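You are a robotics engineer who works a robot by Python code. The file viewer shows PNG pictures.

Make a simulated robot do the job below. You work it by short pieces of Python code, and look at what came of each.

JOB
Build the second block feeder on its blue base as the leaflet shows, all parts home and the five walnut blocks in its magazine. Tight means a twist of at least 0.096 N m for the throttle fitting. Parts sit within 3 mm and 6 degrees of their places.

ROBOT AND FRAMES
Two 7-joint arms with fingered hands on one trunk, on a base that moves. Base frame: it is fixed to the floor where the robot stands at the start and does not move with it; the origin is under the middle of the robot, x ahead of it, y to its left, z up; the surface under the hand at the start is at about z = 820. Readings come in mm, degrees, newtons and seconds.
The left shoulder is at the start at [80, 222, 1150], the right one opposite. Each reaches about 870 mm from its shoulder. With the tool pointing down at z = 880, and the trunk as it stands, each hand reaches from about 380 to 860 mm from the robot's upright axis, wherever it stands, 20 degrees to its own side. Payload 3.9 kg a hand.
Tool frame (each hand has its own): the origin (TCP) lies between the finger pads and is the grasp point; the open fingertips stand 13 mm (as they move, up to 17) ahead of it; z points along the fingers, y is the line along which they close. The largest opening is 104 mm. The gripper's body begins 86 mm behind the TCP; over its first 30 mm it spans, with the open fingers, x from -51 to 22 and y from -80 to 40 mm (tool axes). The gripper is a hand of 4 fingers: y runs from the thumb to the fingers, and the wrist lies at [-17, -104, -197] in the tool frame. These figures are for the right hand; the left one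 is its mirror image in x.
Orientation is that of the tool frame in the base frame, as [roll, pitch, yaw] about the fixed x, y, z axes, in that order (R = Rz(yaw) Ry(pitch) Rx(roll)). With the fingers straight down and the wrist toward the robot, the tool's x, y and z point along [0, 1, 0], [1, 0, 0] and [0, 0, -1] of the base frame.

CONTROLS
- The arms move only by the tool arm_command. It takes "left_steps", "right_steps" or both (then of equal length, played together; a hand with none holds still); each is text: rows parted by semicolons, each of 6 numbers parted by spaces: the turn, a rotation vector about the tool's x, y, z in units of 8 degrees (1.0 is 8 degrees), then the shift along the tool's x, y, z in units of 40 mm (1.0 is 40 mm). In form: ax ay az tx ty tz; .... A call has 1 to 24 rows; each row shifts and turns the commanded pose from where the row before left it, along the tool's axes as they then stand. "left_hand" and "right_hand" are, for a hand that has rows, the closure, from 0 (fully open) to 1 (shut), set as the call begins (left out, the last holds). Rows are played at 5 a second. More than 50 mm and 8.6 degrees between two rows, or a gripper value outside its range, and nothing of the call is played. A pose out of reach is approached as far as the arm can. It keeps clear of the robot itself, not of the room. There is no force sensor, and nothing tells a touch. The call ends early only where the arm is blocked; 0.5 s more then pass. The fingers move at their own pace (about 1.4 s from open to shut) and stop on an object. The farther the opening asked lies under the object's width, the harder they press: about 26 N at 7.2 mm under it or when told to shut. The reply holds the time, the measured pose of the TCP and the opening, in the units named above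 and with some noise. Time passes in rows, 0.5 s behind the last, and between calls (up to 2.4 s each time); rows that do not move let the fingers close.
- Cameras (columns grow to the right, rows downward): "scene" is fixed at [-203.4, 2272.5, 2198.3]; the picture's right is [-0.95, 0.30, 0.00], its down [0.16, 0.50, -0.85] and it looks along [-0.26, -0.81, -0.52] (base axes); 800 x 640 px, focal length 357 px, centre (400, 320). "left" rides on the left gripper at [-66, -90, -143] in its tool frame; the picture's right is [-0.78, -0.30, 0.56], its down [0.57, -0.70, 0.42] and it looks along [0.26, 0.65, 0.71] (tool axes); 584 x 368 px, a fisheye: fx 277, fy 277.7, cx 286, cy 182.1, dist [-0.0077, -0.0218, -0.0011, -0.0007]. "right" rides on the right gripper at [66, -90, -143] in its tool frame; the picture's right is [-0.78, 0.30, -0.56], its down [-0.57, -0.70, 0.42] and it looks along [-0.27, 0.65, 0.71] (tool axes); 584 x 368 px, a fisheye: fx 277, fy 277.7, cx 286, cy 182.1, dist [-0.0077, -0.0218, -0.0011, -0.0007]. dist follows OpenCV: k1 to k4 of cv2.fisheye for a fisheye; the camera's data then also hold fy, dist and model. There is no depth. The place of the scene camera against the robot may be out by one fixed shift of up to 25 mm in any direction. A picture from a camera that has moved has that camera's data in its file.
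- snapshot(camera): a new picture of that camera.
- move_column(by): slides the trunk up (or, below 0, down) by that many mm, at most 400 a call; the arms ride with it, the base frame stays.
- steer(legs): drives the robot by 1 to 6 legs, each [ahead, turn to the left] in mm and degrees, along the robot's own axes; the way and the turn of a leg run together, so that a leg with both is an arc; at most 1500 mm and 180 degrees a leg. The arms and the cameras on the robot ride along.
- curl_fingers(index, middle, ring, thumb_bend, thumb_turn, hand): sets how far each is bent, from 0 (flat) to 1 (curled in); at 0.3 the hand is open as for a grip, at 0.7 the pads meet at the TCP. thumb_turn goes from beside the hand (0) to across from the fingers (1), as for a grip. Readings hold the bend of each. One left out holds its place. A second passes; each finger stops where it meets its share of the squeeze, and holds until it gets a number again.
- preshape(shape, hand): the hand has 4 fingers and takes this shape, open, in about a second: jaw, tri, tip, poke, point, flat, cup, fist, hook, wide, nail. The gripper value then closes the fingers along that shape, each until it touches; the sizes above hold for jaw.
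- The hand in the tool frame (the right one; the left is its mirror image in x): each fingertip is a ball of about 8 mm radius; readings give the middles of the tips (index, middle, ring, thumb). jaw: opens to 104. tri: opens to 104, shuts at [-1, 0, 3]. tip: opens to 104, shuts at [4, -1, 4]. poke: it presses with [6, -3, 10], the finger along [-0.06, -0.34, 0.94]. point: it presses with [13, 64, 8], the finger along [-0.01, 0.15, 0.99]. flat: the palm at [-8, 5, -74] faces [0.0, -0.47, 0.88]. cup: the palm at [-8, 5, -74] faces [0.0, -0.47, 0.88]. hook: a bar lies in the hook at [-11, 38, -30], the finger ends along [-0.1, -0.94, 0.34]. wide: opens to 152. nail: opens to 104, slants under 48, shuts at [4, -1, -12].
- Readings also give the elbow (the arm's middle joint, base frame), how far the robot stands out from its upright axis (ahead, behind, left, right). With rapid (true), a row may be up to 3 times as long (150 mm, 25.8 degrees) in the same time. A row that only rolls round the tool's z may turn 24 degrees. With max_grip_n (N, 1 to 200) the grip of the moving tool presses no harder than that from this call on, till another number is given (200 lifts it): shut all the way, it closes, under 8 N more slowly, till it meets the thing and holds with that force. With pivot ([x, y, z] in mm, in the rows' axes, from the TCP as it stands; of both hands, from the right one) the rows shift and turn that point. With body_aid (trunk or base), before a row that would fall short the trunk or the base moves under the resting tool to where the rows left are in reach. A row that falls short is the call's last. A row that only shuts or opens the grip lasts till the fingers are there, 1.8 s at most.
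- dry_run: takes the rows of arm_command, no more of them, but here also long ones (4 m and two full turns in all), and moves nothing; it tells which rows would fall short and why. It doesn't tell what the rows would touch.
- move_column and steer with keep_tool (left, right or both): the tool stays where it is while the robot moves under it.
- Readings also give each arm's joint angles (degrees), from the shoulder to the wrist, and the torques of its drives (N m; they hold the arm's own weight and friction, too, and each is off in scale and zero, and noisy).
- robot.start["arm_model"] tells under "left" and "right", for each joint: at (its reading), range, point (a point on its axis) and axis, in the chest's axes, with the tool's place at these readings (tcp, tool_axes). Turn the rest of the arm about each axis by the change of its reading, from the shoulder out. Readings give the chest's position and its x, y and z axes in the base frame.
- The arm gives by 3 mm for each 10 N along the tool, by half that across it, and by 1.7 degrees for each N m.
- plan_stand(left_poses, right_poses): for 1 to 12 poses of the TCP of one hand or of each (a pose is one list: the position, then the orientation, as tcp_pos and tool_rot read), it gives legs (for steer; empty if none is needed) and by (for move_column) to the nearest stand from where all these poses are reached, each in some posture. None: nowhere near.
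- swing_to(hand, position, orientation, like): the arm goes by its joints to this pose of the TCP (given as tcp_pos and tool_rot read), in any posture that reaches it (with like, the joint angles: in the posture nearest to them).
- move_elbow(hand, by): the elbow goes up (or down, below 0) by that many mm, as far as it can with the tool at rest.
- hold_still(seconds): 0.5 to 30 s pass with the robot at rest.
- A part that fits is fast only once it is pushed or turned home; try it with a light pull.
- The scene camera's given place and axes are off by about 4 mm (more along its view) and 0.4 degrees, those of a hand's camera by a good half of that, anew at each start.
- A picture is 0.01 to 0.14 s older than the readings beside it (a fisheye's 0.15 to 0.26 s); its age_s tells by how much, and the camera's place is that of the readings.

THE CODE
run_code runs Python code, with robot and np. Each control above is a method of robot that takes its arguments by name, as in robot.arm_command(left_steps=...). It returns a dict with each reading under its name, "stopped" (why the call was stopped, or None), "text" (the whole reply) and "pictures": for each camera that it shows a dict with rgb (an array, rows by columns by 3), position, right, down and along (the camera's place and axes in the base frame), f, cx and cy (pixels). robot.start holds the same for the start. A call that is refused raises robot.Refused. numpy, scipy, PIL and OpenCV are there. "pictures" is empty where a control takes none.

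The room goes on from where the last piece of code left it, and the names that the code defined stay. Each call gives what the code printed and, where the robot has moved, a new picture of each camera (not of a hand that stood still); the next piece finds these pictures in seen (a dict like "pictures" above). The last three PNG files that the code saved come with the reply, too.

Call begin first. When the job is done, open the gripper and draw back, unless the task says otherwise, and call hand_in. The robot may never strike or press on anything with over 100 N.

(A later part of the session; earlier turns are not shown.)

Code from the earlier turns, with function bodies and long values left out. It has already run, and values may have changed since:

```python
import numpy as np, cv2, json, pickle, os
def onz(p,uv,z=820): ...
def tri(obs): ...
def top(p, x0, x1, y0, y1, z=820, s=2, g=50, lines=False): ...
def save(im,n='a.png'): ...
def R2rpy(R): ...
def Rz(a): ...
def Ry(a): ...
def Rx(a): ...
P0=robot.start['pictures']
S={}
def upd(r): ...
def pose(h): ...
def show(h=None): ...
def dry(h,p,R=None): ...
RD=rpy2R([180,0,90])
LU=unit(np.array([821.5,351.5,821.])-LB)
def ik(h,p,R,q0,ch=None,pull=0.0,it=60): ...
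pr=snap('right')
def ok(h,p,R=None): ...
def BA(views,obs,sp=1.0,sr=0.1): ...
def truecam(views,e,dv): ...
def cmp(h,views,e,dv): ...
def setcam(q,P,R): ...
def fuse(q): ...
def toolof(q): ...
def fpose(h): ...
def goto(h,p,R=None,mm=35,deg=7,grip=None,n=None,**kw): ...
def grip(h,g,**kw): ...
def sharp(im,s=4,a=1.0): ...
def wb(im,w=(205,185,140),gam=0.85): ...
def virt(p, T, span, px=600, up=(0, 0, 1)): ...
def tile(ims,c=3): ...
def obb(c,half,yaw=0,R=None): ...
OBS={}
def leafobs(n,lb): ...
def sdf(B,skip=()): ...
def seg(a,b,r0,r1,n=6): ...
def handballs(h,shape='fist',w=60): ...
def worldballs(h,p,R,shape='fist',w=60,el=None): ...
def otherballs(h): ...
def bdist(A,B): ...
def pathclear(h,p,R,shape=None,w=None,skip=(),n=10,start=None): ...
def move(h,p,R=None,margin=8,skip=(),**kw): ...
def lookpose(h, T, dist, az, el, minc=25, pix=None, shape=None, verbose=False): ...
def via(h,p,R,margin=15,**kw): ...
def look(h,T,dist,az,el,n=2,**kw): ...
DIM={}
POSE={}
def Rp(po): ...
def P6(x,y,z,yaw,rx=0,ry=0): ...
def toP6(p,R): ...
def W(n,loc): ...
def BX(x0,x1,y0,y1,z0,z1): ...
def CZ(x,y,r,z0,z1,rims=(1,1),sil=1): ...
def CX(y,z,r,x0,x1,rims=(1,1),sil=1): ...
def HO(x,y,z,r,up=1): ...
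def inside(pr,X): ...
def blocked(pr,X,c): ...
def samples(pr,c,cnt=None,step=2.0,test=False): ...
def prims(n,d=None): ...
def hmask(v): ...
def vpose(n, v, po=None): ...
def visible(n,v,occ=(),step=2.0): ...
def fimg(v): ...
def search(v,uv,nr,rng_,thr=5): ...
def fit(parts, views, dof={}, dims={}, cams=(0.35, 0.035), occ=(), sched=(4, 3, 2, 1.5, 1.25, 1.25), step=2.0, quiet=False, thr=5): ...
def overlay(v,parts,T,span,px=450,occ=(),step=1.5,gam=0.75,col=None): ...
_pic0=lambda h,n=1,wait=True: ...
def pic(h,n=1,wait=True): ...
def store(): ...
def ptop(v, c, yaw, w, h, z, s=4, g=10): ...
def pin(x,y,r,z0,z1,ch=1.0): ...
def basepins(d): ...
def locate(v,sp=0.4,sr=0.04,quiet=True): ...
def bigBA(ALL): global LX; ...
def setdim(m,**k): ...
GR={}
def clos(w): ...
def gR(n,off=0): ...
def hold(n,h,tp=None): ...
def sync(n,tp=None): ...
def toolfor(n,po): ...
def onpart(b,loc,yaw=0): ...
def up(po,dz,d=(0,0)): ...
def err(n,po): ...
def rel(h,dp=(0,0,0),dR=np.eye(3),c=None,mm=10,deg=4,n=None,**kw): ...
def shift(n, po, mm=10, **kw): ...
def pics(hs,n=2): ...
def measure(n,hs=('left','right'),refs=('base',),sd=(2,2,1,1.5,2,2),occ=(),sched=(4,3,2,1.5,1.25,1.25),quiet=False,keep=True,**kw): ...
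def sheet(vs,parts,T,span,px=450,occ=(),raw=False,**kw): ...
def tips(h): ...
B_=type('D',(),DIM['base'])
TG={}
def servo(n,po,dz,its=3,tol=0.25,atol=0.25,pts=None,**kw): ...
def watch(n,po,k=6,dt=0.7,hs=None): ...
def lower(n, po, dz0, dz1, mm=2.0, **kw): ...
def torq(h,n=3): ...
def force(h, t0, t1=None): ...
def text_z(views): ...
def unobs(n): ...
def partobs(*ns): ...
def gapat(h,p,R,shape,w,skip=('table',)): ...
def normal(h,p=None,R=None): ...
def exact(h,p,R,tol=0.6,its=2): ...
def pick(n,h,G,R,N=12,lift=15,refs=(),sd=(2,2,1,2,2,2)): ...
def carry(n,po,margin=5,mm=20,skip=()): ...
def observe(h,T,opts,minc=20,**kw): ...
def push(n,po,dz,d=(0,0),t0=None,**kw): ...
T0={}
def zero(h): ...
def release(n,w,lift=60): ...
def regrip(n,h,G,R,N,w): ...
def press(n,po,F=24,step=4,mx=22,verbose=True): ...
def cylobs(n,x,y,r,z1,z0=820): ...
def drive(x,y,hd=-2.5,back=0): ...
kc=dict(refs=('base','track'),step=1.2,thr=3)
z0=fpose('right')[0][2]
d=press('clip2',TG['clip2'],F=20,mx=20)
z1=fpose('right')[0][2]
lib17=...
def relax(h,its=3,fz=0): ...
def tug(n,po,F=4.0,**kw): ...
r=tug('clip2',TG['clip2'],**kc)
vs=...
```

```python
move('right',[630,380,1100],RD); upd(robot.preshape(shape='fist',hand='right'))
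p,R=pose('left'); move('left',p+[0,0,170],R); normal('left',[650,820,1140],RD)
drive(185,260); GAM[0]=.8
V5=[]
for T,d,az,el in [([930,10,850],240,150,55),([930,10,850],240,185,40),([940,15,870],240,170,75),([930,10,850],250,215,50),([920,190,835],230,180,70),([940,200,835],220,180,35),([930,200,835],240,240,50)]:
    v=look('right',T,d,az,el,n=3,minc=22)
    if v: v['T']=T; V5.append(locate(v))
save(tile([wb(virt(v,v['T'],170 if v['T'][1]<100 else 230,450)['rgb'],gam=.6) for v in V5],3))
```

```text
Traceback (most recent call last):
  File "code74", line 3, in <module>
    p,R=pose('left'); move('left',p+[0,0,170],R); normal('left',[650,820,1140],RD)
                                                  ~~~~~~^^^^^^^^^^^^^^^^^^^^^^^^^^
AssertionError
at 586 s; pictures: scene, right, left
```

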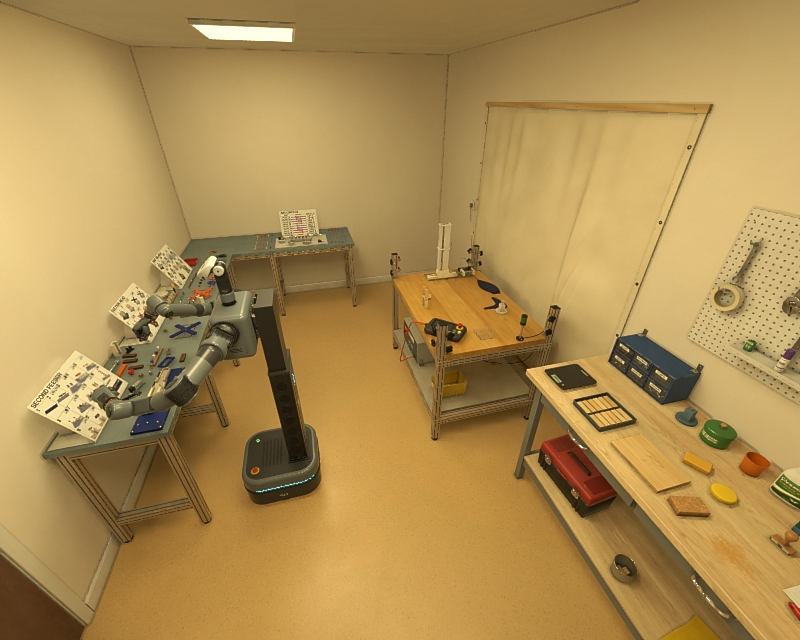

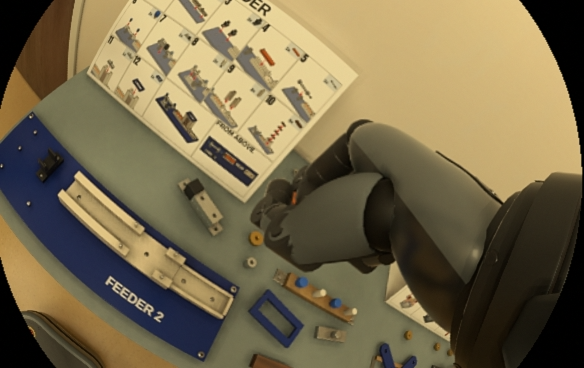

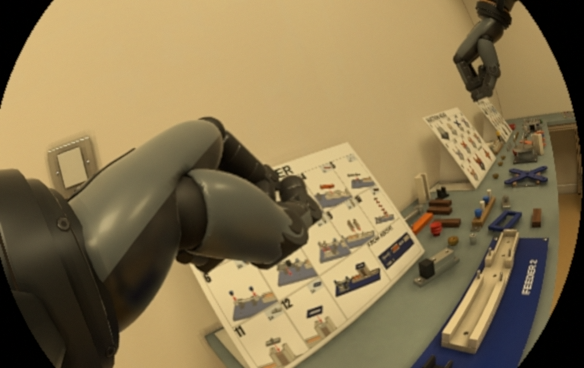

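```python
def home(h,p=None):
    # back to the normal posture, high over the bench's front edge
    X,Y,H=S['robot x, y, heading']; sg=1 if h=='left' else -1
    p=np.array([X,Y,0])+Rz(H)@[540,sg*230,1130] if p is None else np.array(p,float)
    p0,R0=pose(h)
    if p0[2]<1090:
        for dx in(-30,0,-80):
            t=np.array([p0[0]+dx,p0[1],1100])
            if pathclear(h,t,R0)[0]>=min(8,sdf(worldballs(h,p0,R0,S[h+'_shape'],S[h+'_grip_width']))[0]) and ok(h,t,R0): goto(h,t,R0); break
    if S[h+'_joint angles'][5]<-25 and pathclear(h,p,RD)[0]>15 and dry(h,p,RD).startswith('every'):
        goto(h,p,RD)
        if S[h+'_joint angles'][5]<0: return
    normal(h,p,RD)
home('left')
drive(185,260); GAM[0]=.8
V5=[]
for T,d,az,el in [([930,10,850],240,150,55),([930,10,850],240,185,40),([940,15,870],240,170,75),([930,10,850],250,215,50),([920,190,835],230,180,70),([940,200,835],220,180,35),([930,200,835],240,240,50)]:
    v=look('right',T,d,az,el,n=3,minc=22)
    if v: v['T']=T; V5.append(locate(v))
save(tile([wb(virt(v,v['T'],170 if v['T'][1]<100 else 230,450)['rgb'],gam=.6) for v in V5],3))
```

```text
at [184.4, 251.8, -2.8]
no pose for [930, 10, 850] 250 215 50
no pose for [930, 200, 835] 240 240 50
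at 617 s; pictures: scene, right, left, a.png
```

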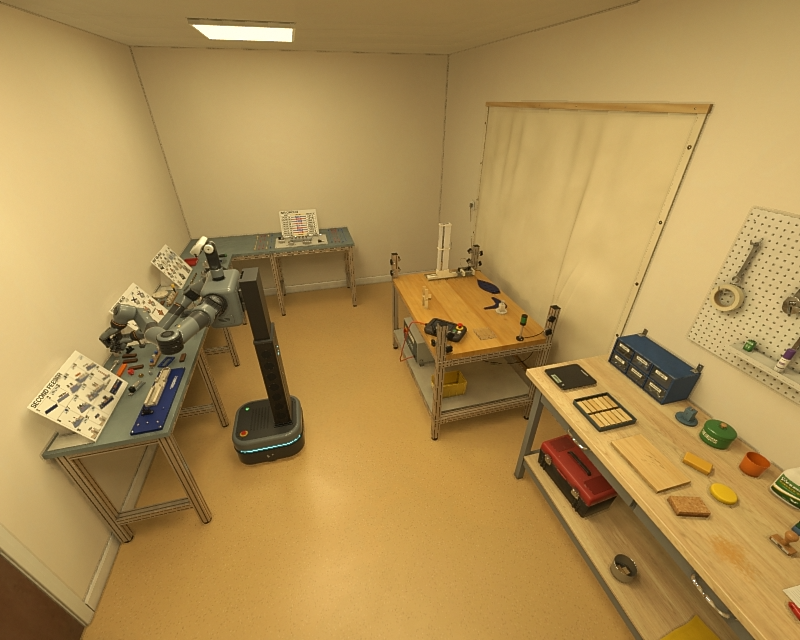

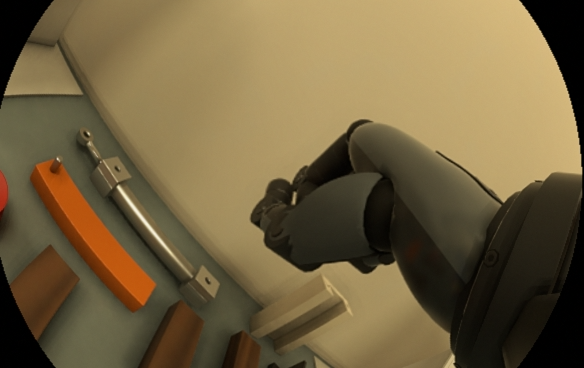

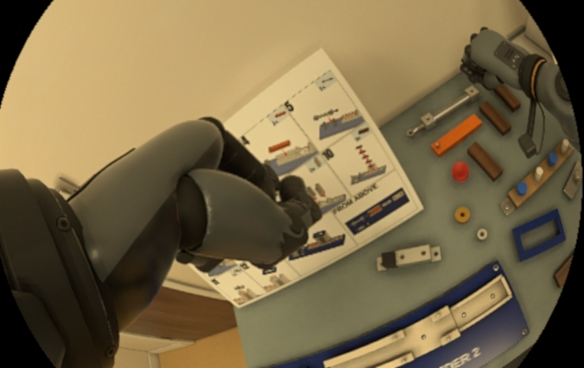

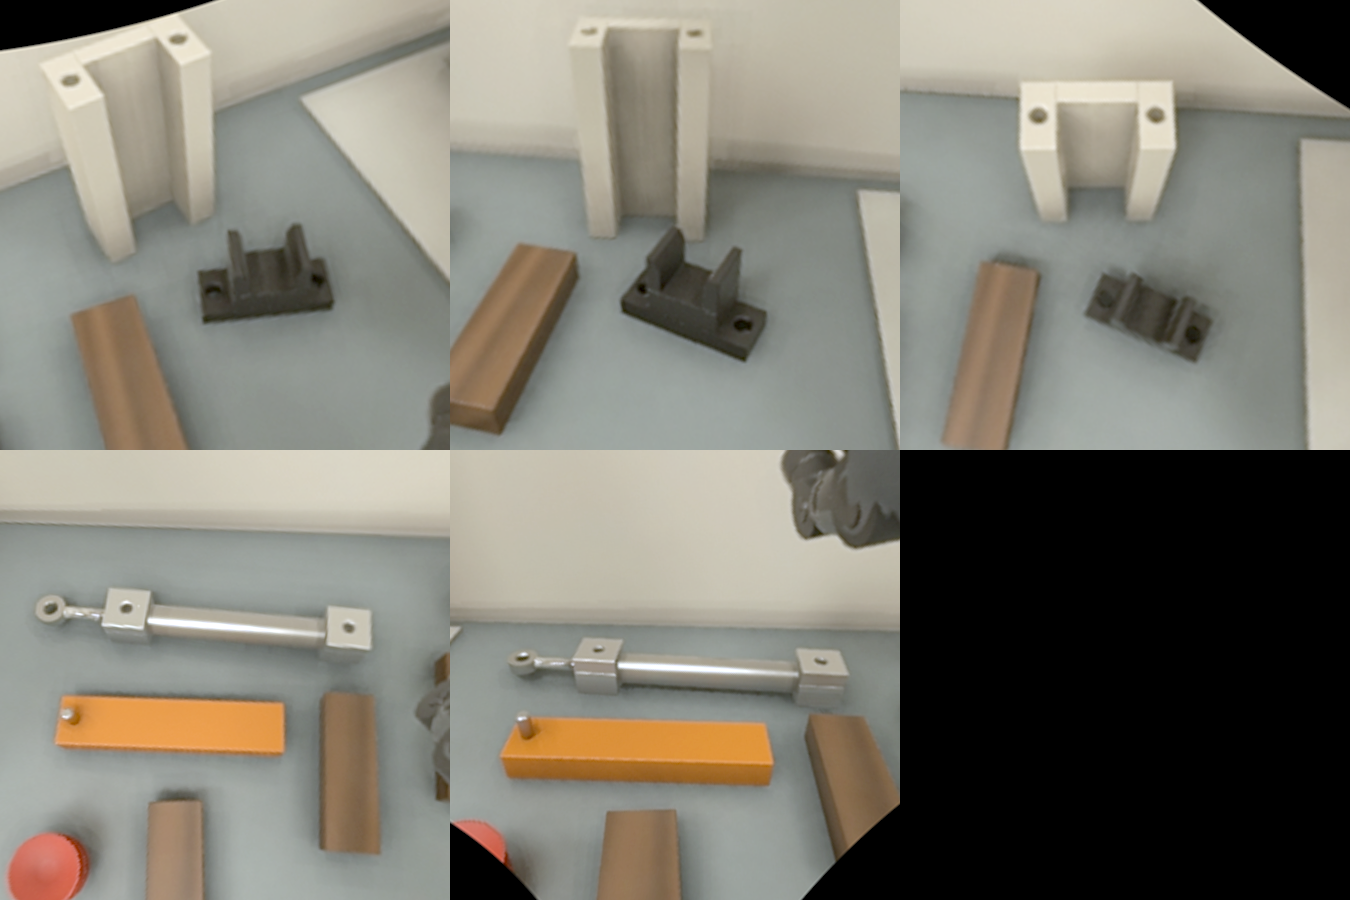

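```python
VQ=[virt(v,v['T'],170 if v['T'][1]<100 else 230,450) for v in V5]
def T_(*o): return tri([(VQ[i],(u-450*(i%3),w-450*(i//3))) for i,u,w in o])
print('post holes',T_((0,70,80),(1,589,32),(2,1038,116)),T_((0,178,39),(1,695,34),(2,1156,116)))
print('post corners',T_((0,42,62),(1,578,19),(2,1021,83)),T_((0,69,108),(1,570,47),(2,1020,150)))
print('clip holes',T_((0,213,290),(1,643,289),(2,1105,299)),T_((0,318,281),(1,743,325),(2,1194,335)))
print('eye',T_((3,51,608),(4,523,659)),'ports',T_((3,126,608),(4,599,650)),T_((3,349,628),(4,821,661)))
print('slide pin',T_((3,68,715),(4,524,717)),'corners',T_((3,56,744),(4,502,758)),T_((3,283,753),(4,772,763)),T_((3,284,703),(4,765,724)))
print('cap',T_((3,108,589),(4,580,639)),T_((3,104,622),(4,574,663)))
save(wb(top(pr if False else V5[3],760,1000,20,330,z=834,s=3)))
```

```text
post holes (array([966.39,  44.88, 908.89]), [1.1195888700673295, 1.7815849898914078, 1.0914139329962802]) (array([967.18,   6.15, 908.98]), [1.3811197433165525, 1.9769466199067736, 1.0345787211342339])
post corners (array([977.47,  50.53, 909.63]), [1.5101523765761764, 0.8689311962873624, 1.5764629465634004]) (array([954.82,  49.87, 908.43]), [1.5687154259687295, 2.6910088295539443, 2.5772480032922407])
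clip holes (array([918.28,  21.45, 826.8 ]), [1.695251298444914, 0.8331297748948995, 0.9319217990249743]) (array([902.46, -17.09, 826.48]), [0.9962784218974563, 0.9197930991756826, 0.440664510433592])
eye (array([960.23, 284.57, 831.58]), [1.35682392620809, 1.3363322248975282]) ports (array([955.35, 241.04, 840.4 ]), [1.635296667748985, 1.6049089780496029]) (array([943.27, 125.53, 840.96]), [0.41614468412593886, 0.4318561793018587])
slide pin (array([896.28, 263.34, 844.42]), [1.669547836199568, 1.8970632133729466]) corners (array([884.93, 271.76, 832.15]), [1.9440324999327807, 2.322370169363508]) (array([879.95, 161.58, 834.1 ]), [0.4221521706039733, 0.519876781407854]) (array([905.72, 159.61, 831.79]), [0.49233754318904155, 0.561728999089985])
cap (array([966.91, 252.4 , 840.29]), [0.06782137596965283, 0.06508214309168682]) (array([949.4 , 253.51, 836.01]), [1.0364638829545667, 1.0375318059715721])
at 617 s; pictures: a.png
```

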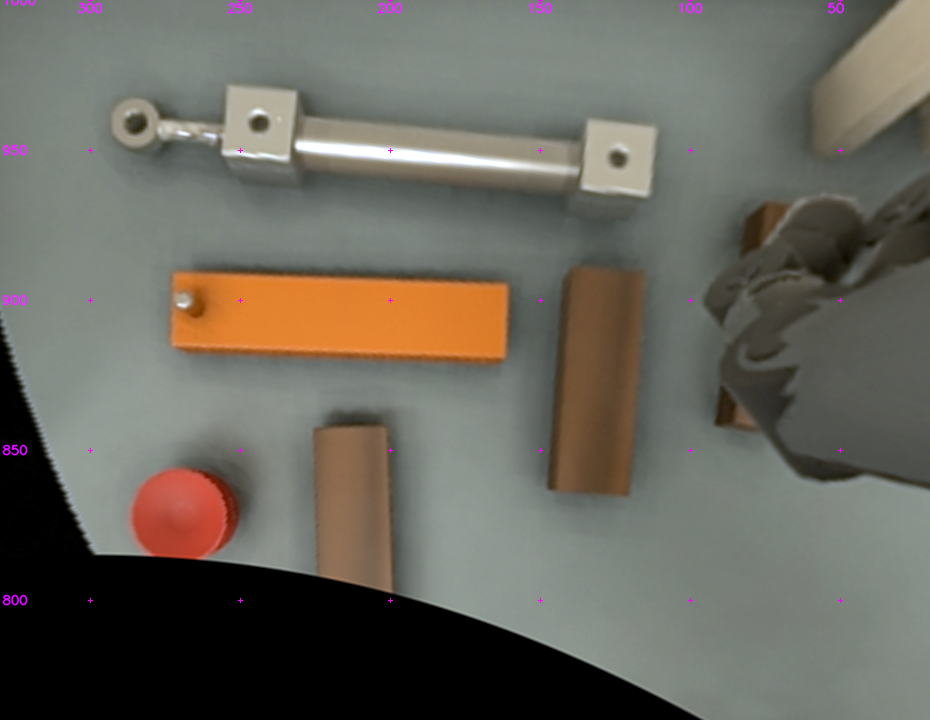

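```python
mod4 = r'''
MODEL['post']=lambda d:[BX(d.x0,d.x1,s*d.w/2,s*d.W/2,0,d.H) for s in(-1,1)]+[BX(d.x0,d.xb,-d.w/2,d.w/2,0,d.H),HO(0,d.py,d.H,d.hr),HO(0,-d.py,d.H,d.hr)]
MODEL['slide']=lambda d:[BX(d.x0,d.x1,-d.W/2,d.W/2,0,d.H),pin(0,0,d.pr,d.H,d.ph)]
MODEL['cyl']=lambda d:[BX(d.a0,d.a1,-d.c,d.c,-d.cb,d.ct),BX(d.b0,d.b1,-d.c,d.c,-d.cb,d.ct),CX(0,0,d.r,d.a1,d.b0,rims=(.3,.3),sil=.7),CX(0,0,d.rr,d.b1,d.e-d.er,rims=(0,0),sil=.3),CZ(d.e,0,d.er,-d.eb,d.et,rims=(.5,1),sil=.5),HO(d.e,0,d.et,d.eh),HO(-d.p,0,d.ct,d.hr),HO(d.p,0,d.ct,d.hr)]
'''
open('mod4.py','w').write(mod4); exec(mod4)
setdim('post',x0=-11,x1=12,xb=-5,w=27,W=50,H=89,py=19.3,hr=2.8); POSE['post1']=P6(966.8,25.5,820,181)
setdim('slide',x0=-8,x1=103,W=25.5,H=13.5,pr=2.5,ph=25); POSE['slide']=P6(897,263.5,820,-92)
setdim('cyl',a0=-69.5,a1=-46.5,b0=46.5,b1=69.5,c=11,cb=11,ct=11,r=8,rr=3,e=101.7,er=8,eb=3,et=2,eh=3.2,p=58,hr=3); POSE['cyl']=P6(949.3,183.3,830.7,84)
POSE['clip1']=P6(910.4,2.2,820,-22.3); POSE['block2']=P6(820,211.5,820,-1.3+0); POSE['block3']=P6(873,131,820,-4.5); POSE['block4']=P6(893,70,820,-8.5)
POSE['block2'][3]=1.5
ps=['post1','slide','cyl','clip1','block2','block3','block4']; dof={n:[3,3,.5,3,0,0] for n in ps}; dof['cyl'][2]=2
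GAM[0]=.65
fit(ps,V5,dof=dof,dims={m:{k:2 for k in DIM[m]} for m in('post','slide','cyl')},sched=(5,4,3,3,2,1.5,1.25,1.25),step=1.5,thr=3)
save(tile([overlay(v,ps,v['T'],150 if v['T'][1]<100 else 230,450,gam=.6) for v in V5]+[overlay(V5[4],ps,W('cyl',[80,0,0]),80,450)]))
```

```text
post1 [966.83  25.35 820.3  181.58   0.     0.  ] sd [0.23 0.2  0.22 0.11 0.   0.  ] n 2629 inl 0.86
slide [897.04 264.74 820.3  -92.15   0.     0.  ] sd [0.22 0.27 0.2  0.06 0.   0.  ] n 1050 inl 0.88
cyl [949.3  183.47 830.51  84.34   0.     0.  ] sd [0.22 0.22 0.19 0.04 0.   0.  ] n 2544 inl 0.76
clip1 [910.51   2.06 819.54 -22.83   0.     0.  ] sd [0.22 0.2  0.21 0.17 0.   0.  ] n 985 inl 0.63
block2 [820.42 211.57 820.35   1.86   0.     0.  ] sd [0.21 0.21 0.2  0.13 0.   0.  ] n 454 inl 0.91
block3 [872.79 129.66 819.97  -4.24   0.     0.  ] sd [0.2  0.19 0.17 0.08 0.   0.  ] n 897 inl 0.95
block4 [894.12  67.6  819.74  -8.71   0.     0.  ] sd [0.21 0.19 0.17 0.09 0.   0.  ] n 690 inl 0.95
post {'x0': -12.28, 'x1': 11.67, 'xb': -4.68, 'w': 26.86, 'W': 50.29, 'H': 88.83, 'py': 19.28, 'hr': 2.74}
slide {'x0': -7.6, 'x1': 104.18, 'W': 24.87, 'H': 12.75, 'pr': 2.25, 'ph': 24.9}
cyl {'a0': -69.05, 'a1': -46.86, 'b0': 47.08, 'b1': 69.33, 'c': 11.29, 'cb': 11.01, 'ct': 10.55, 'r': 8.05, 'rr': 2.93, 'e': 101.56, 'er': 7.9, 'eb': 2.92, 'et': 2.82, 'eh': 3.22, 'p': 57.9, 'hr': 2.67}
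at 617 s; pictures: a.png
```

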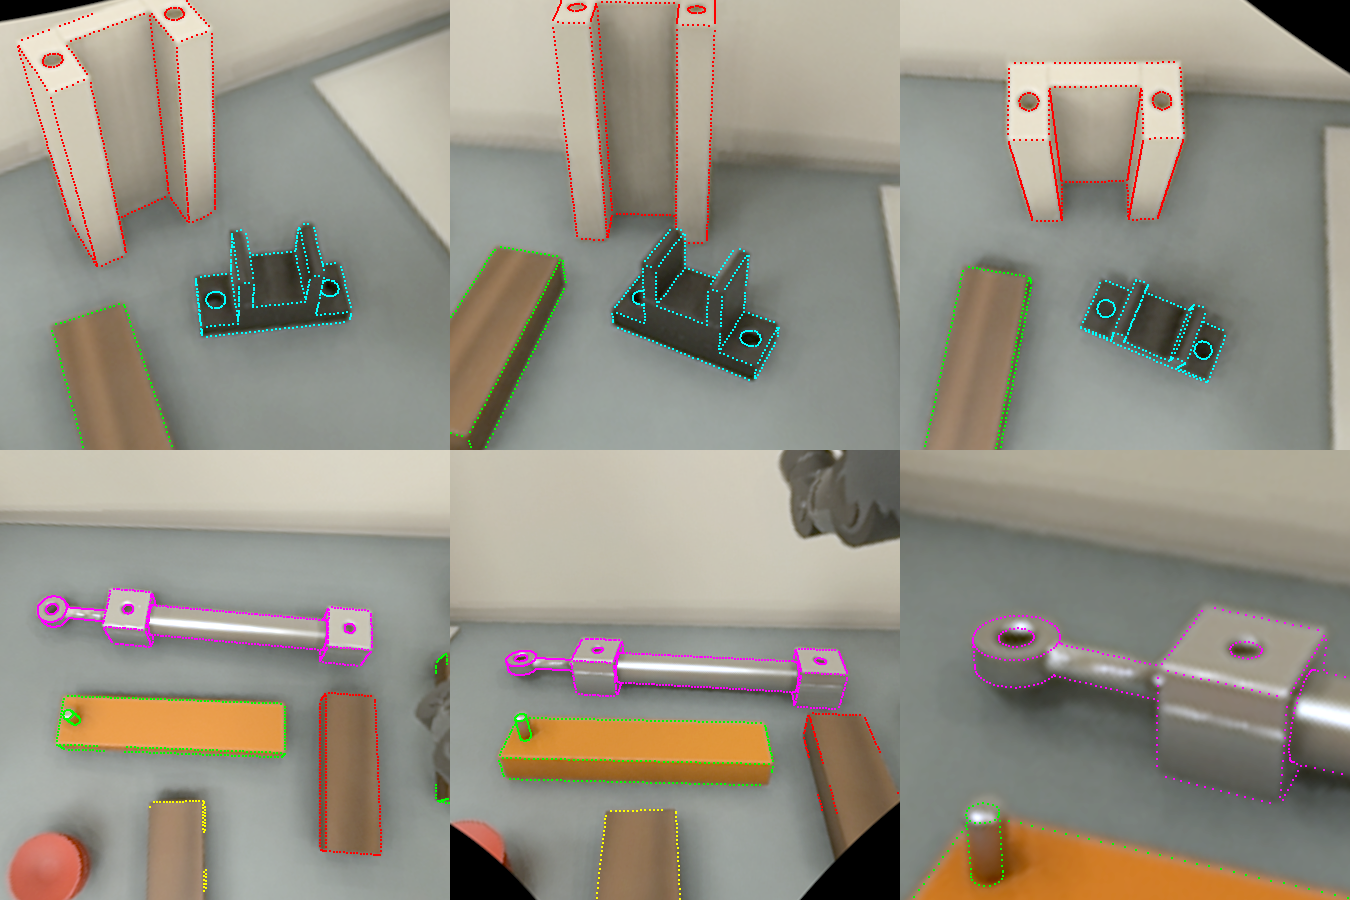

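```python
unobs('far'); unobs('post1'); partobs(*ps); cylobs('cup',829,268,16,849); store()
OBS['leaf2foot']=obb([895,-271,822],[97,211,3],-2.3)
for off in(-90,):
  for lx in(0,10,15,20,25):
    R=gR('clip1',off)@Rx(-lx); C=W('clip1',[0,0,12.5]); G=C-R[:,2]*3.5
    print(lx,R[:,2],[gapat('right',G-R[:,2]*d,R,'tri',34,('clip1','table')) for d in(0,30,70)],gapat('right',G,R,'tri',34,[k.split('#')[0] for k in OBS if k!='table']),'ik',np.round(ik('right',G,R,S['right_joint angles'],pull=.3)[1:3]))
    for yw in(0,180):
        Rt=Rz(TG['clip1'][3]+yw-POSE['clip1'][3])@R; Gt=TG['clip1'][:3]+[0,0,12.5]-Rt[:,2]*3.5
        ch=(np.array([110,560,1268.]),Rz(-2.5)); q,e,m,el=ik('right',Gt,Rt,[55,45,-45,100,30,-70,50],ch=ch,pull=.3)
        print('    place',yw,R2rpy(RD.T@Rt),gapat('right',Gt,Rt,'tri',34,('base','table')),round(e),round(m),q.round(),el.round())
```

```text
0 [ 0. -0. -1.] [(-5.8, 'post1#1'), (-5.8, 'post1#1'), (3.7, 'post1#1')] (4.0, 'table') ik [ 0. 54.]
    place 0 [-0.   0.  92.5] (15.7, 'clip2#3') 135 3 [  83.  -20. -105.   22.   89. -100.  160.] [ 408.  509. 1195.]
    place 180 [ -0.    0.  -87.5] (23.0, 'clip2#3') 0 30 [ 62.   7. -72.  63.  81. -47. -32.] [ 441.  366. 1139.]
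10 [ 0.16 -0.07 -0.98] [(-0.8, 'post1#1'), (4.0, 'post1#1'), (17.7, 'post1#1')] (0.2, 'table') ik [ 0. 55.]
    place 0 [-10.    0.   92.5] (21.5, 'clip2#3') 189 5 [  84.  -18. -108.   22.   89. -107.  161.] [ 414.  503. 1198.]
    place 180 [-10.    0.  -87.5] (16.4, 'clip2#3') 0 34 [ 58.  11. -69.  66.  87. -41. -41.] [ 434.  340. 1123.]
15 [ 0.24 -0.1  -0.97] [(3.1, 'post1#1'), (10.5, 'post1#1'), (24.6, 'post1#1')] (-2.0, 'table') ik [ 0. 54.]
    place 0 [-15.    0.   92.5] (24.0, 'clip2#3') 210 4 [  84.  -18. -110.   22.   89. -111.  162.] [ 416.  501. 1200.]
    place 180 [-15.    0.  -87.5] (12.5, 'clip2#3') 0 35 [ 55.  12. -66.  67.  91. -40. -47.] [ 427.  332. 1113.]
20 [ 0.32 -0.13 -0.94] [(6.4, 'post1#1'), (15.8, 'post1#1'), (31.4, 'post1#1')] (-4.0, 'table') ik [ 0. 53.]
    place 0 [-20.    0.   92.5] (26.7, 'clip2#3') 229 0 [  85.  -18. -111.   22.   89. -115.  163.] [ 417.  500. 1201.]
    place 180 [-20.    0.  -87.5] (8.7, 'clip2#3') 0 35 [ 51.  12. -61.  67.  94. -40. -55.] [ 417.  328. 1099.]
25 [ 0.39 -0.16 -0.91] [(8.8, 'post1#1'), (20.3, 'post1#1'), (35.1, 'leaf2')] (-6.1, 'table') ik [ 0. 52.]
    place 0 [-25.    0.   92.5] (29.7, 'clip2#3') 240 0 [  85.  -18. -113.   22.   89. -115.  163.] [ 418.  498. 1199.]
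    place 180 [-25.    0.  -87.5] (4.1, 'clip2#3') 0 37 [  71.   15. -110.   58.   22.   28.   53.] [ 458.  332. 1169.]
at 617 s; pictures: none, as the robot has not moved
```

```python
for ly in(0,-8,-12,-16):
    R=gR('clip1',0)@Ry(ly); G=W('clip1',[0,0,23.5])-R@[-1.15,0,3.5]
    print(ly,R[:,2],[gapat('right',G-R[:,2]*d,R,'tri',38,('clip1','table')) for d in(0,20,45,80,130)],'ik',np.round(ik('right',G,R,S['right_joint angles'],pull=.3)[1:3]))
```

```text
0 [ 0.  0. -1.] [(-34.4, 'leaf2'), (-27.7, 'leaf2'), (-19.8, 'leaf2'), (-4.5, 'leaf2'), (14.2, 'leaf2')] ik [199.   0.]
-8 [ 0.13 -0.05 -0.99] [(-18.5, 'leaf2'), (-10.0, 'leaf2'), (3.0, 'leaf2'), (18.7, 'leaf2'), (40.4, 'leaf2')] ik [113.   0.]
-12 [ 0.19 -0.08 -0.98] [(-11.2, 'leaf2'), (-0.8, 'leaf2'), (12.3, 'leaf2'), (30.0, 'leaf2'), (46.1, 'leaf2')] ik [38.  0.]
-16 [ 0.25 -0.11 -0.96] [(-3.8, 'leaf2'), (8.1, 'leaf2'), (20.7, 'leaf2'), (37.2, 'leaf2'), (51.0, 'leaf2')] ik [ 0. 18.]
at 617 s; pictures: none, as the robot has not moved
```

```python
lb2=np.array([789.,-480,821])-LU*418; print(lb2, onz(V5[2],(0,0))[:0], onz(pr if False else P0['right'],(251,153),821))
for off in(-90,-98,-105):
  for lx in(0,6,10):
    R=gR('clip1',off)@Rx(-lx); C=W('clip1',[0,0,13.5]); G=C-R@[-1.15,0,3.5]
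    print(off,lx,[gapat('right',G-R[:,2]*d,R,'tri',31,('clip1','table')) for d in(0,15,30,70,120)],gapat('right',G,R,'tri',31,[k.split('#')[0] for k in OBS if k!='table']),'ik',np.round(ik('right',G,R,S['right_joint angles'],pull=.3)[1:3]))
```

```text
[805.51 -62.33 820.  ] [] [806.93 -62.26 821.  ]
-90 0 [(-6.7, 'post1#1'), (-6.7, 'post1#1'), (-6.7, 'post1#1'), (4.6, 'post1#1'), (18.7, 'leaf2')] (5.0, 'table') ik [ 0. 54.]
-90 6 [(-3.6, 'post1#1'), (-2.2, 'post1#1'), (-0.8, 'post1#1'), (12.9, 'post1#1'), (25.3, 'leaf2')] (3.1, 'table') ik [ 0. 55.]
-90 10 [(-0.7, 'post1#1'), (1.7, 'post1#1'), (4.3, 'post1#1'), (18.5, 'post1#1'), (30.2, 'leaf2')] (1.4, 'table') ik [ 0. 55.]
-98 0 [(-1.3, 'post1#1'), (-1.3, 'post1#1'), (-1.3, 'post1#1'), (5.6, 'post1#1'), (18.2, 'leaf2')] (5.0, 'table') ik [ 0. 51.]
-98 6 [(-0.5, 'post1#1'), (0.1, 'post1#1'), (0.9, 'post1#1'), (13.0, 'post1#1'), (26.7, 'leaf2')] (3.1, 'table') ik [ 0. 51.]
-98 10 [(1.1, 'post1#1'), (2.7, 'post1#1'), (4.8, 'post1#1'), (18.2, 'post1#1'), (33.5, 'leaf2')] (1.4, 'table') ik [ 0. 51.]
-105 0 [(3.6, 'post1#1'), (3.6, 'post1#1'), (3.9, 'post1#1'), (7.9, 'post1#1'), (18.2, 'leaf2')] (5.0, 'table') ik [ 0. 47.]
-105 6 [(3.5, 'post1#1'), (3.7, 'post1#1'), (4.0, 'post1#1'), (13.5, 'post1#1'), (28.6, 'leaf2')] (3.1, 'table') ik [ 0. 48.]
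-105 10 [(4.1, 'post1#1'), (5.0, 'post1#1'), (6.4, 'post1#1'), (18.2, 'post1#1'), (36.8, 'leaf2')] (1.4, 'table') ik [ 0. 47.]
at 617 s; pictures: none, as the robot has not moved
```

```python
R=gR('clip1',-105)@Rx(-4); G=W('clip1',[0,0,13.3])-R@[-1.15,0,3.5]
print(via('right',G-R[:,2]*160+[-30,10,0],R) is not None)
upd(robot.preshape(shape='tri',hand='right')); grip('right',clos(32),max_grip_n=9)
move('right',G-R[:,2]*110,R,mm=20); GAM[0]=.55
vs=measure('clip1',['right'],refs=('post1','block4','block3'),sd=(1,1,0,1,0,0),step=1.2,thr=3); show('right')
sheet(vs,['clip1','post1','block4'],W('clip1',[0,0,50]),190,600,gam=.5)
```

```text
True
clip1 [910.65   2.35 819.54 -23.16   0.     0.  ] leaf [0]
right [903.5, 8.4, 945.9] [175.9, -0.2, 52.0] w 31.6 q [54.8, 36.8, -60.2, 72.9, 25.0, -75.9, 86.1] elb [492.9, -92.7, 1152.8]
base [184.4, 251.8, -2.8] chest [182.0, 253.3, 1266.5] t 624.0
at 624 s; pictures: scene, right, a.png
```

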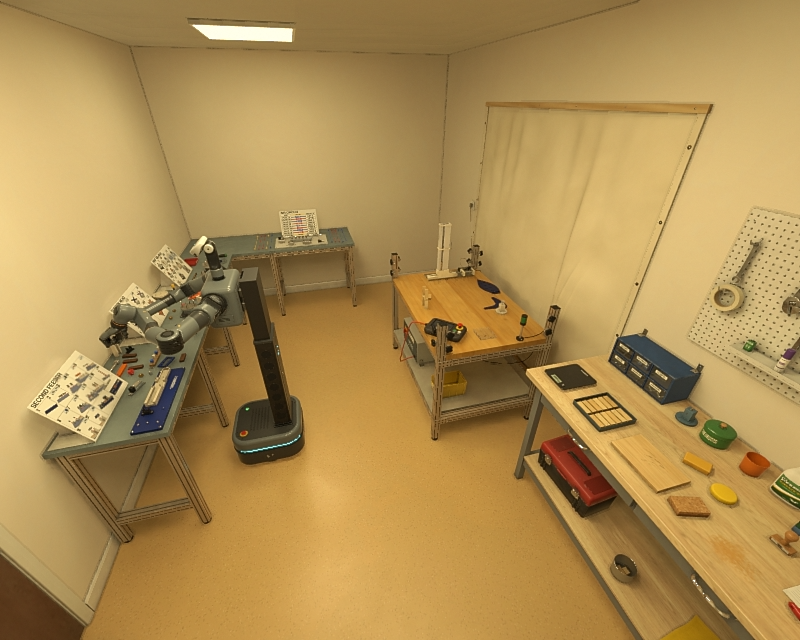

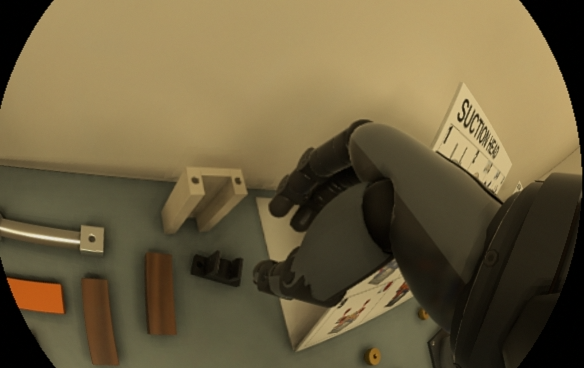

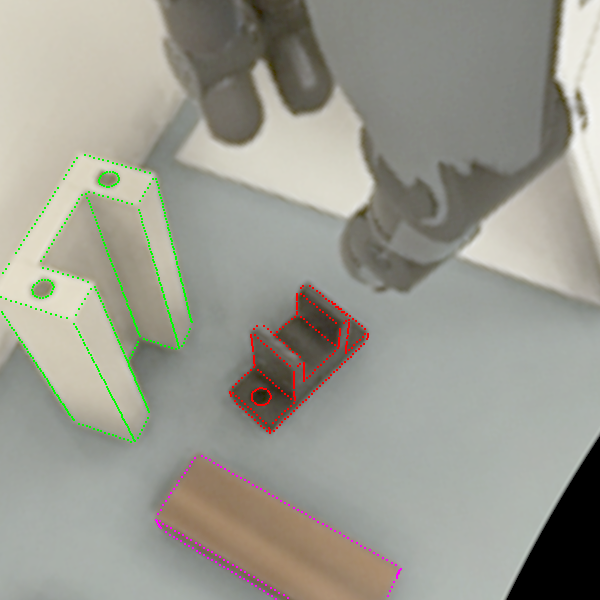

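```python
goto('right',G-R[:,2]*50,R,mm=12); exact('right',G-R[:,2]*50,R,0.5,3); goto('right',G,R,mm=6); print(fpose('right')[0]-G)
grip('right',1.0,max_grip_n=10); upd(robot.hold_still(seconds=1)); tips('right')
POSE['clip1'][3]-=15; hold('clip1','right'); unobs('clip1')
rel('right',[-3,0,8],mm=3); rel('right',[-25,8,35],mm=10)
vs=measure('clip1',['right'],refs=('post1','block4','block3'),sd=(2,2,1,4,4,4),step=1.2,thr=3,sched=(5,4,3,2,1.5,1.25))
sheet(vs,['clip1','post1'],W('clip1',[0,0,20]),110,600,gam=.5,raw=True); tips('right')
```

```text
[0.66 0.08 0.03]
right w 15.9 [[8.1, 13.8, 2.3], [-10.3, 15.0, 4.1], [-30.3, -5.7, -63.3], [1.2, -16.2, 3.1]] [0.66, 0.65, 1.0, 0.64, 1.0]
clip1 [881.32   8.66 862.92 -39.86  -9.09   0.96] leaf [0] in hand [-3.63 -2.39 16.54]
right w 15.0 [[8.7, 14.7, 3.7], [-10.3, 15.0, 4.1], [-30.0, -5.2, -64.2], [1.2, -16.2, 3.1]] [0.65, 0.65, 1.0, 0.64, 1.0]
at 634 s; pictures: scene, right, a.png
```

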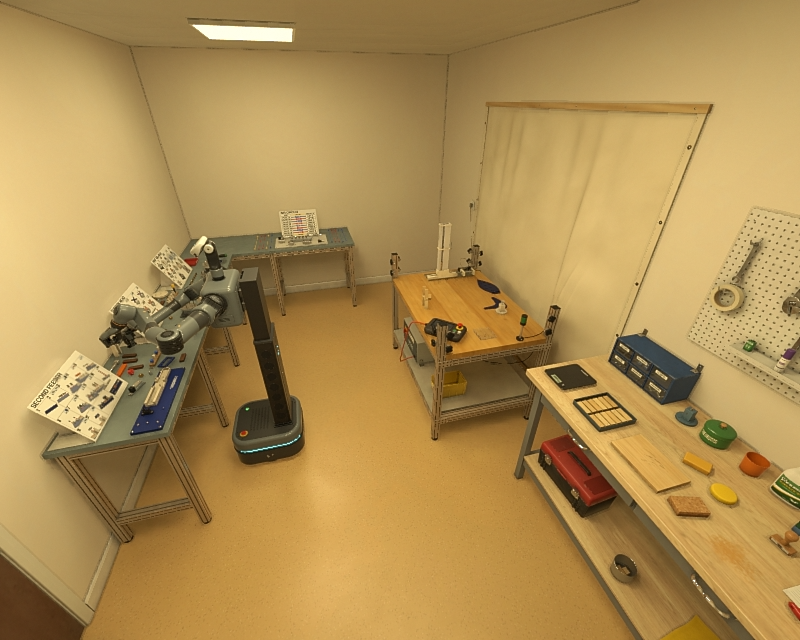

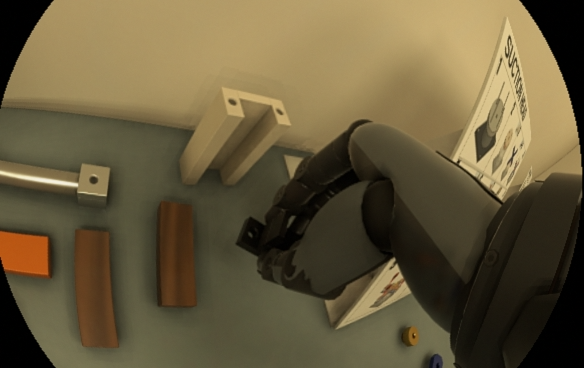

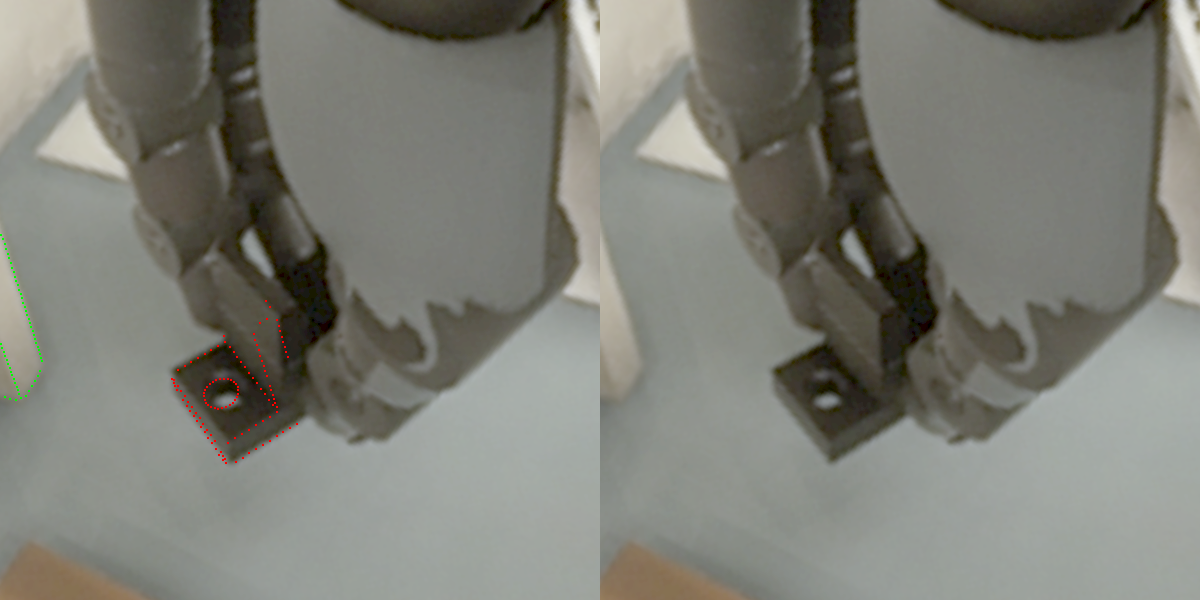

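```python
move('right',[800,40,1000],R,mm=25); home('right'); sync('clip1')
drive(105,650,back=60); sync('clip1'); tips('right')
TG['clip1']=onpart('base',[B_.c1+.2,B_.ya,0.8],180)
print(R2rpy(RD.T@toolfor('clip1',TG['clip1'])[1]))
move('left',[640,980,1100],RD)
carry('clip1',up(TG['clip1'],120),mm=30); carry('clip1',up(TG['clip1'],30),mm=15); show()
observe('left',W('clip1',[0,0,-5]),[(215,135,22),(215,125,25),(220,145,28),(230,135,30),(240,120,35)])
vs=measure('clip1',sd=(2,2,2,5,5,5),sched=(5,4,3,2,1.5,1.25),**kc); print(err('clip1',TG['clip1']))
sheet(vs,['clip1','clip2','base'],W('clip1',[0,0,10]),110,600,gam=.5)
```

```text
at [108.8, 649.5, -4.0]
right w 13.7 [[7.7, 13.6, 3.6], [-10.3, 15.0, 4.1], [-29.9, -3.5, -64.4], [-0.2, -15.7, 2.5]] [0.65, 0.64, 1.0, 0.64, 1.0]
[ -5.28   9.09 -89.48]
left [640.5, 981.5, 1098.3] [180.0, -0.2, 90.2] w 0.0 q [23.7, 119.3, -35.2, 133.6, 70.9, -38.5, 58.6] elb [223.0, 1124.2, 1406.0]
right [650.4, 731.1, 883.7] [174.7, -8.7, 179.3] w 13.5 q [53.8, 16.2, -55.5, 70.4, 87.6, -62.7, -43.7] elb [423.8, 390.1, 1120.2]
base [108.8, 649.5, -3.9] chest [110.2, 650.1, 1269.5] t 657.3
observer at 215 135 22 [-4.2, 51.8, -32.8, 96.0, -18.7, 5.6, 72.9]
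clip1 [651.6  731.88 866.99  90.19   7.64  -1.91] leaf [17, 0] in hand [-3.42 -1.85 16.73]
[ 0.55 -1.01 30.82  7.82 -1.74  2.81]
at 660 s; pictures: scene, right, left, a.png
```

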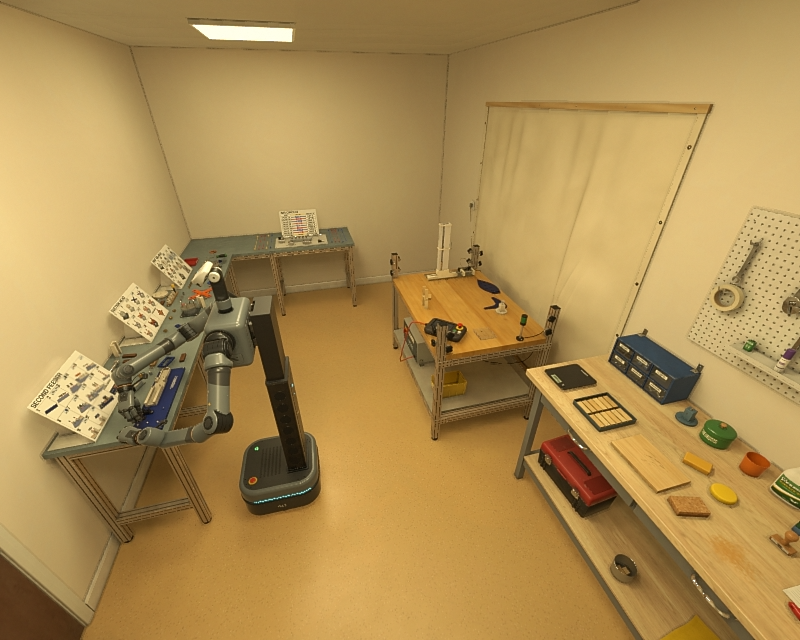

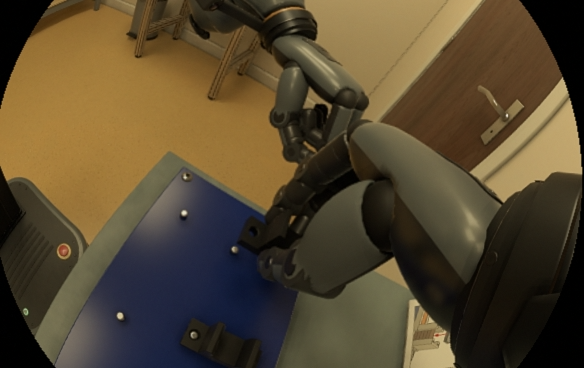

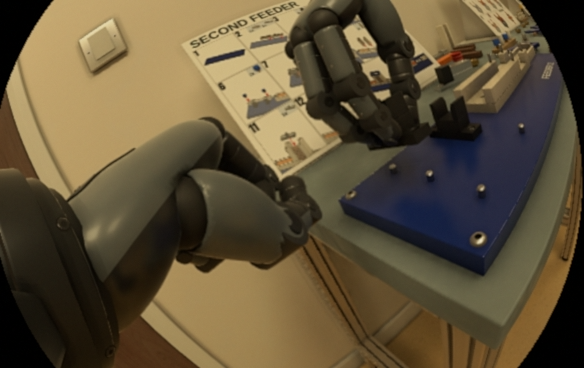

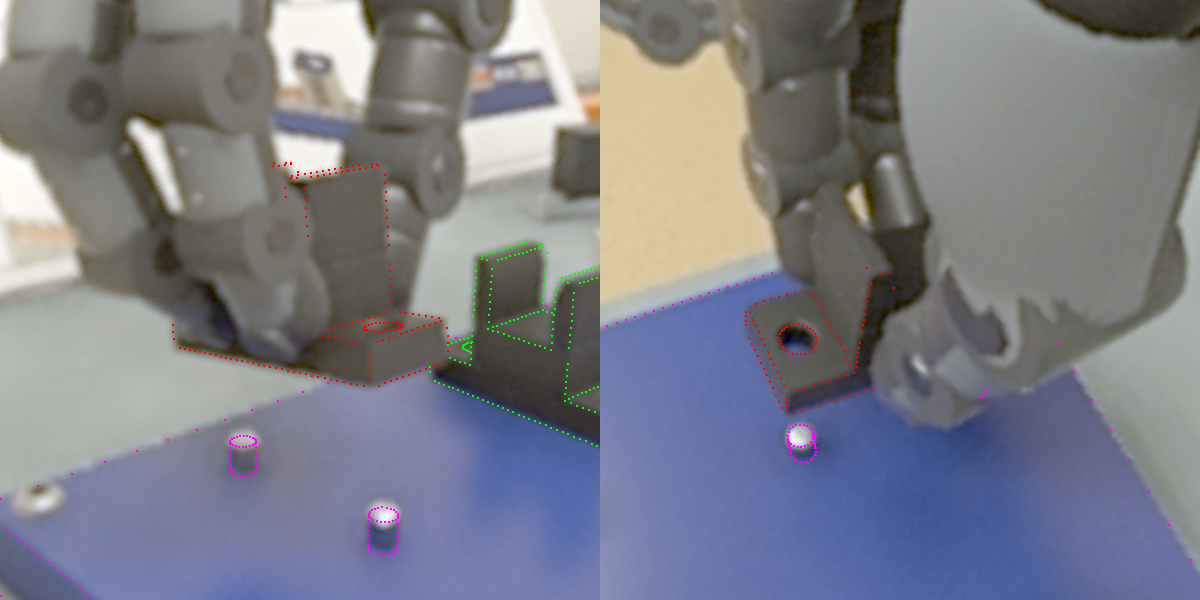

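```python
kc=dict(refs=('base','clip2','track'),step=1.2,thr=3)
shift('clip1',up(TG['clip1'],18),mm=8); vs=measure('clip1',sd=(2,2,2,4,4,4),**kc); print(err('clip1',TG['clip1']))
vs=servo('clip1',TG['clip1'],10,its=3,tol=.5,atol=1.2,pts=[[0,20,0],[0,-20,0]],sd=(2,2,2,3,3,3),**kc)
sheet(vs,['clip1','clip2','base'],W('clip1',[0,0,10]),90,600,gam=.5)
```

```text
clip1 [650.94 731.07 854.53  90.64   2.07  -0.36] leaf [17, 1] in hand [-3.4  -1.56 16.31]
[-0.29 -0.36 18.36  2.22 -0.31  3.14]
clip1 err [-0.08  0.16  9.79 -0.25  0.04 -1.07] hand [-3.35 -1.5  16.26]
at 663 s; pictures: scene, right, a.png
```

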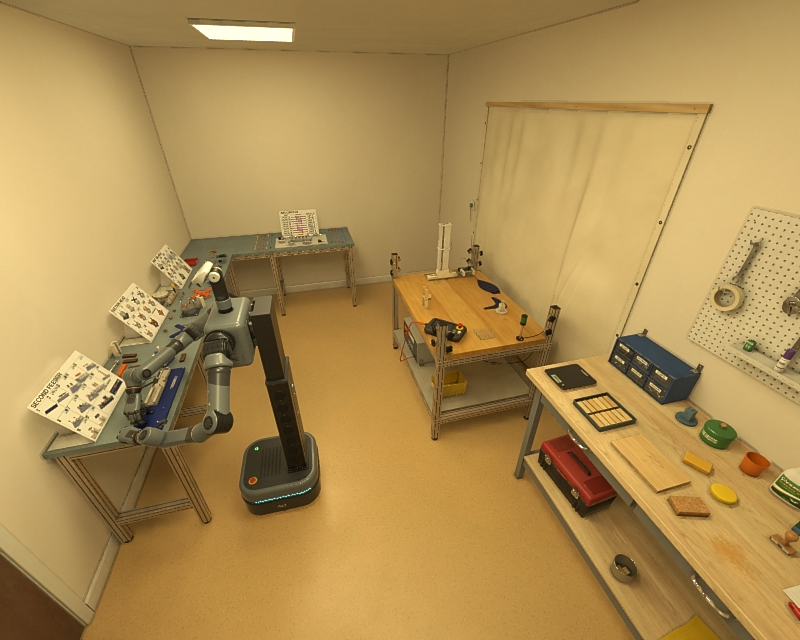

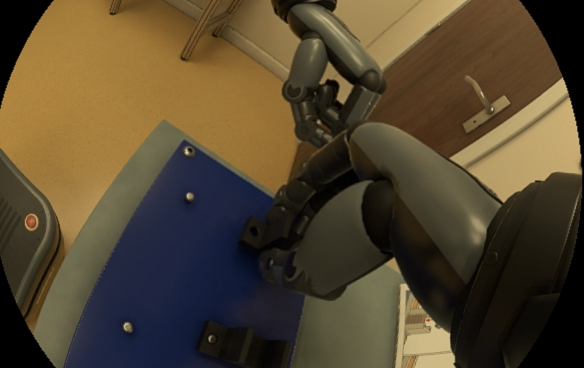

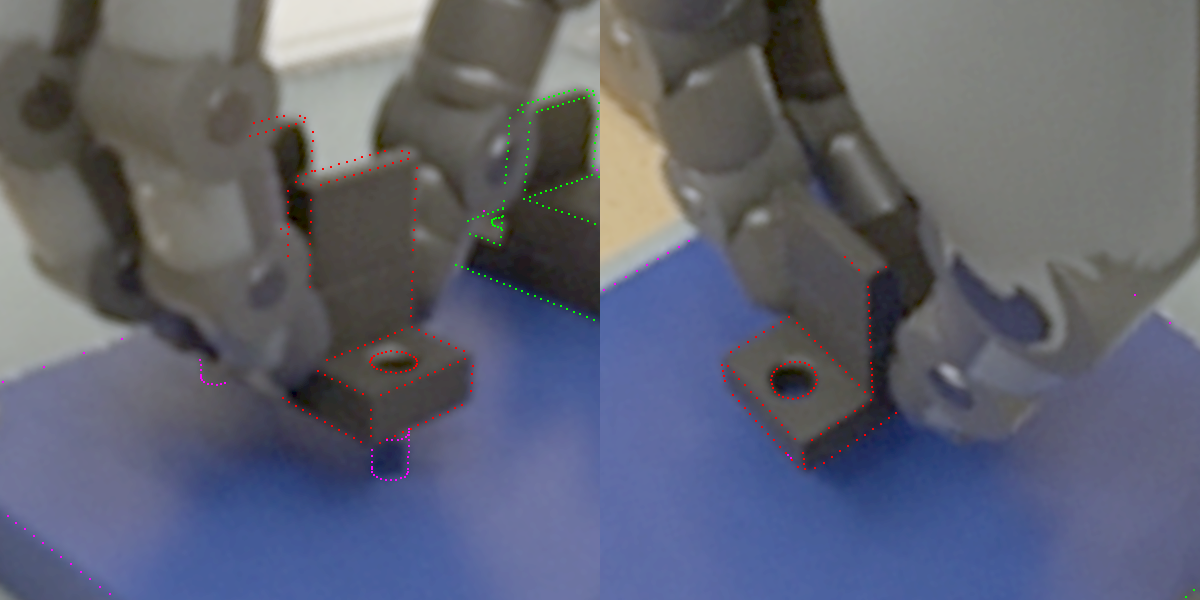

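```python
def seat(n,po,dz0,dz1,lim,kw,N=200,F=22,Nt=8,dopress=True):
    h=GR[n][0]; T0[h]=np.array(S[h+'_joint torques'])
    lower(n,po,dz0,dz1); vs=push(n,po,0,**kw)
    if err(n,po)[2]>lim: print('not in'); return vs,False
    vs=push(n,po,max(1,err(n,po)[2]+.5),**kw)
    if err(n,po)[2]>1.5: print('not down'); return vs,False
    if not dopress: return vs,True
    grip(h,None,max_grip_n=N); z0=fpose(h)[0][2]; d=press(n,po,F=F,mx=16); z1=fpose(h)[0][2]
    rel(h,[0,0,d-max(0,z0-z1)],mm=3); grip(h,None,max_grip_n=Nt); POSE[n]=po.copy(); hold(n,h)
    return vs,tug(n,po,**kw)<0.8
vs,good=seat('clip1',TG['clip1'],8.5,4,5.3,kc)
if good:
    release('clip1',32,70); vs=measure('clip1',sd=(1,1,1,1,1,1),**kc); print(err('clip1',TG['clip1'])); partobs('clip1'); store()
sheet(vs,['clip1','clip2','base'],W('clip1',[0,0,10]),110,450,gam=.5)
```

```text
0.0 [ 0.11  0.21  3.52 -0.07 -0.33 -0.34] hand [-2.98 -1.63 16.47] F [ 0.85 -0.01 -0.13]
  4.0 [ 0.13 -0.05  0.35 -1.04  0.14 -0.41] hand [-3.24 -1.75 16.52] F [-0.28 -0.63  1.14]
press [(4, [-1.9, -3.7, 9.1], 851.5), (8, [-2.4, -5.2, 16.2], 851.8), (12, [-3.4, -5.1, 19.8], 850.9), (16, [-4.1, -6.8, 27.1], 849.9)]
tug 3.0 mm: before [ 0.06 -0.03  0.34 -0.74  0.11 -0.47] [-0.97 -0.35  1.3 ] 
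     after  [ 0.22 -0.06  0.32 -0.52 -0.   -0.5 ] [-2.06 -2.55 -5.84] part rose -0.0
clip1 [650.72 731.33 836.23  86.51  -0.53   0.01] leaf [24, 4]
[-0.03 -0.09  0.06 -0.4   0.01 -0.99]
at 680 s; pictures: scene, right, a.png
```

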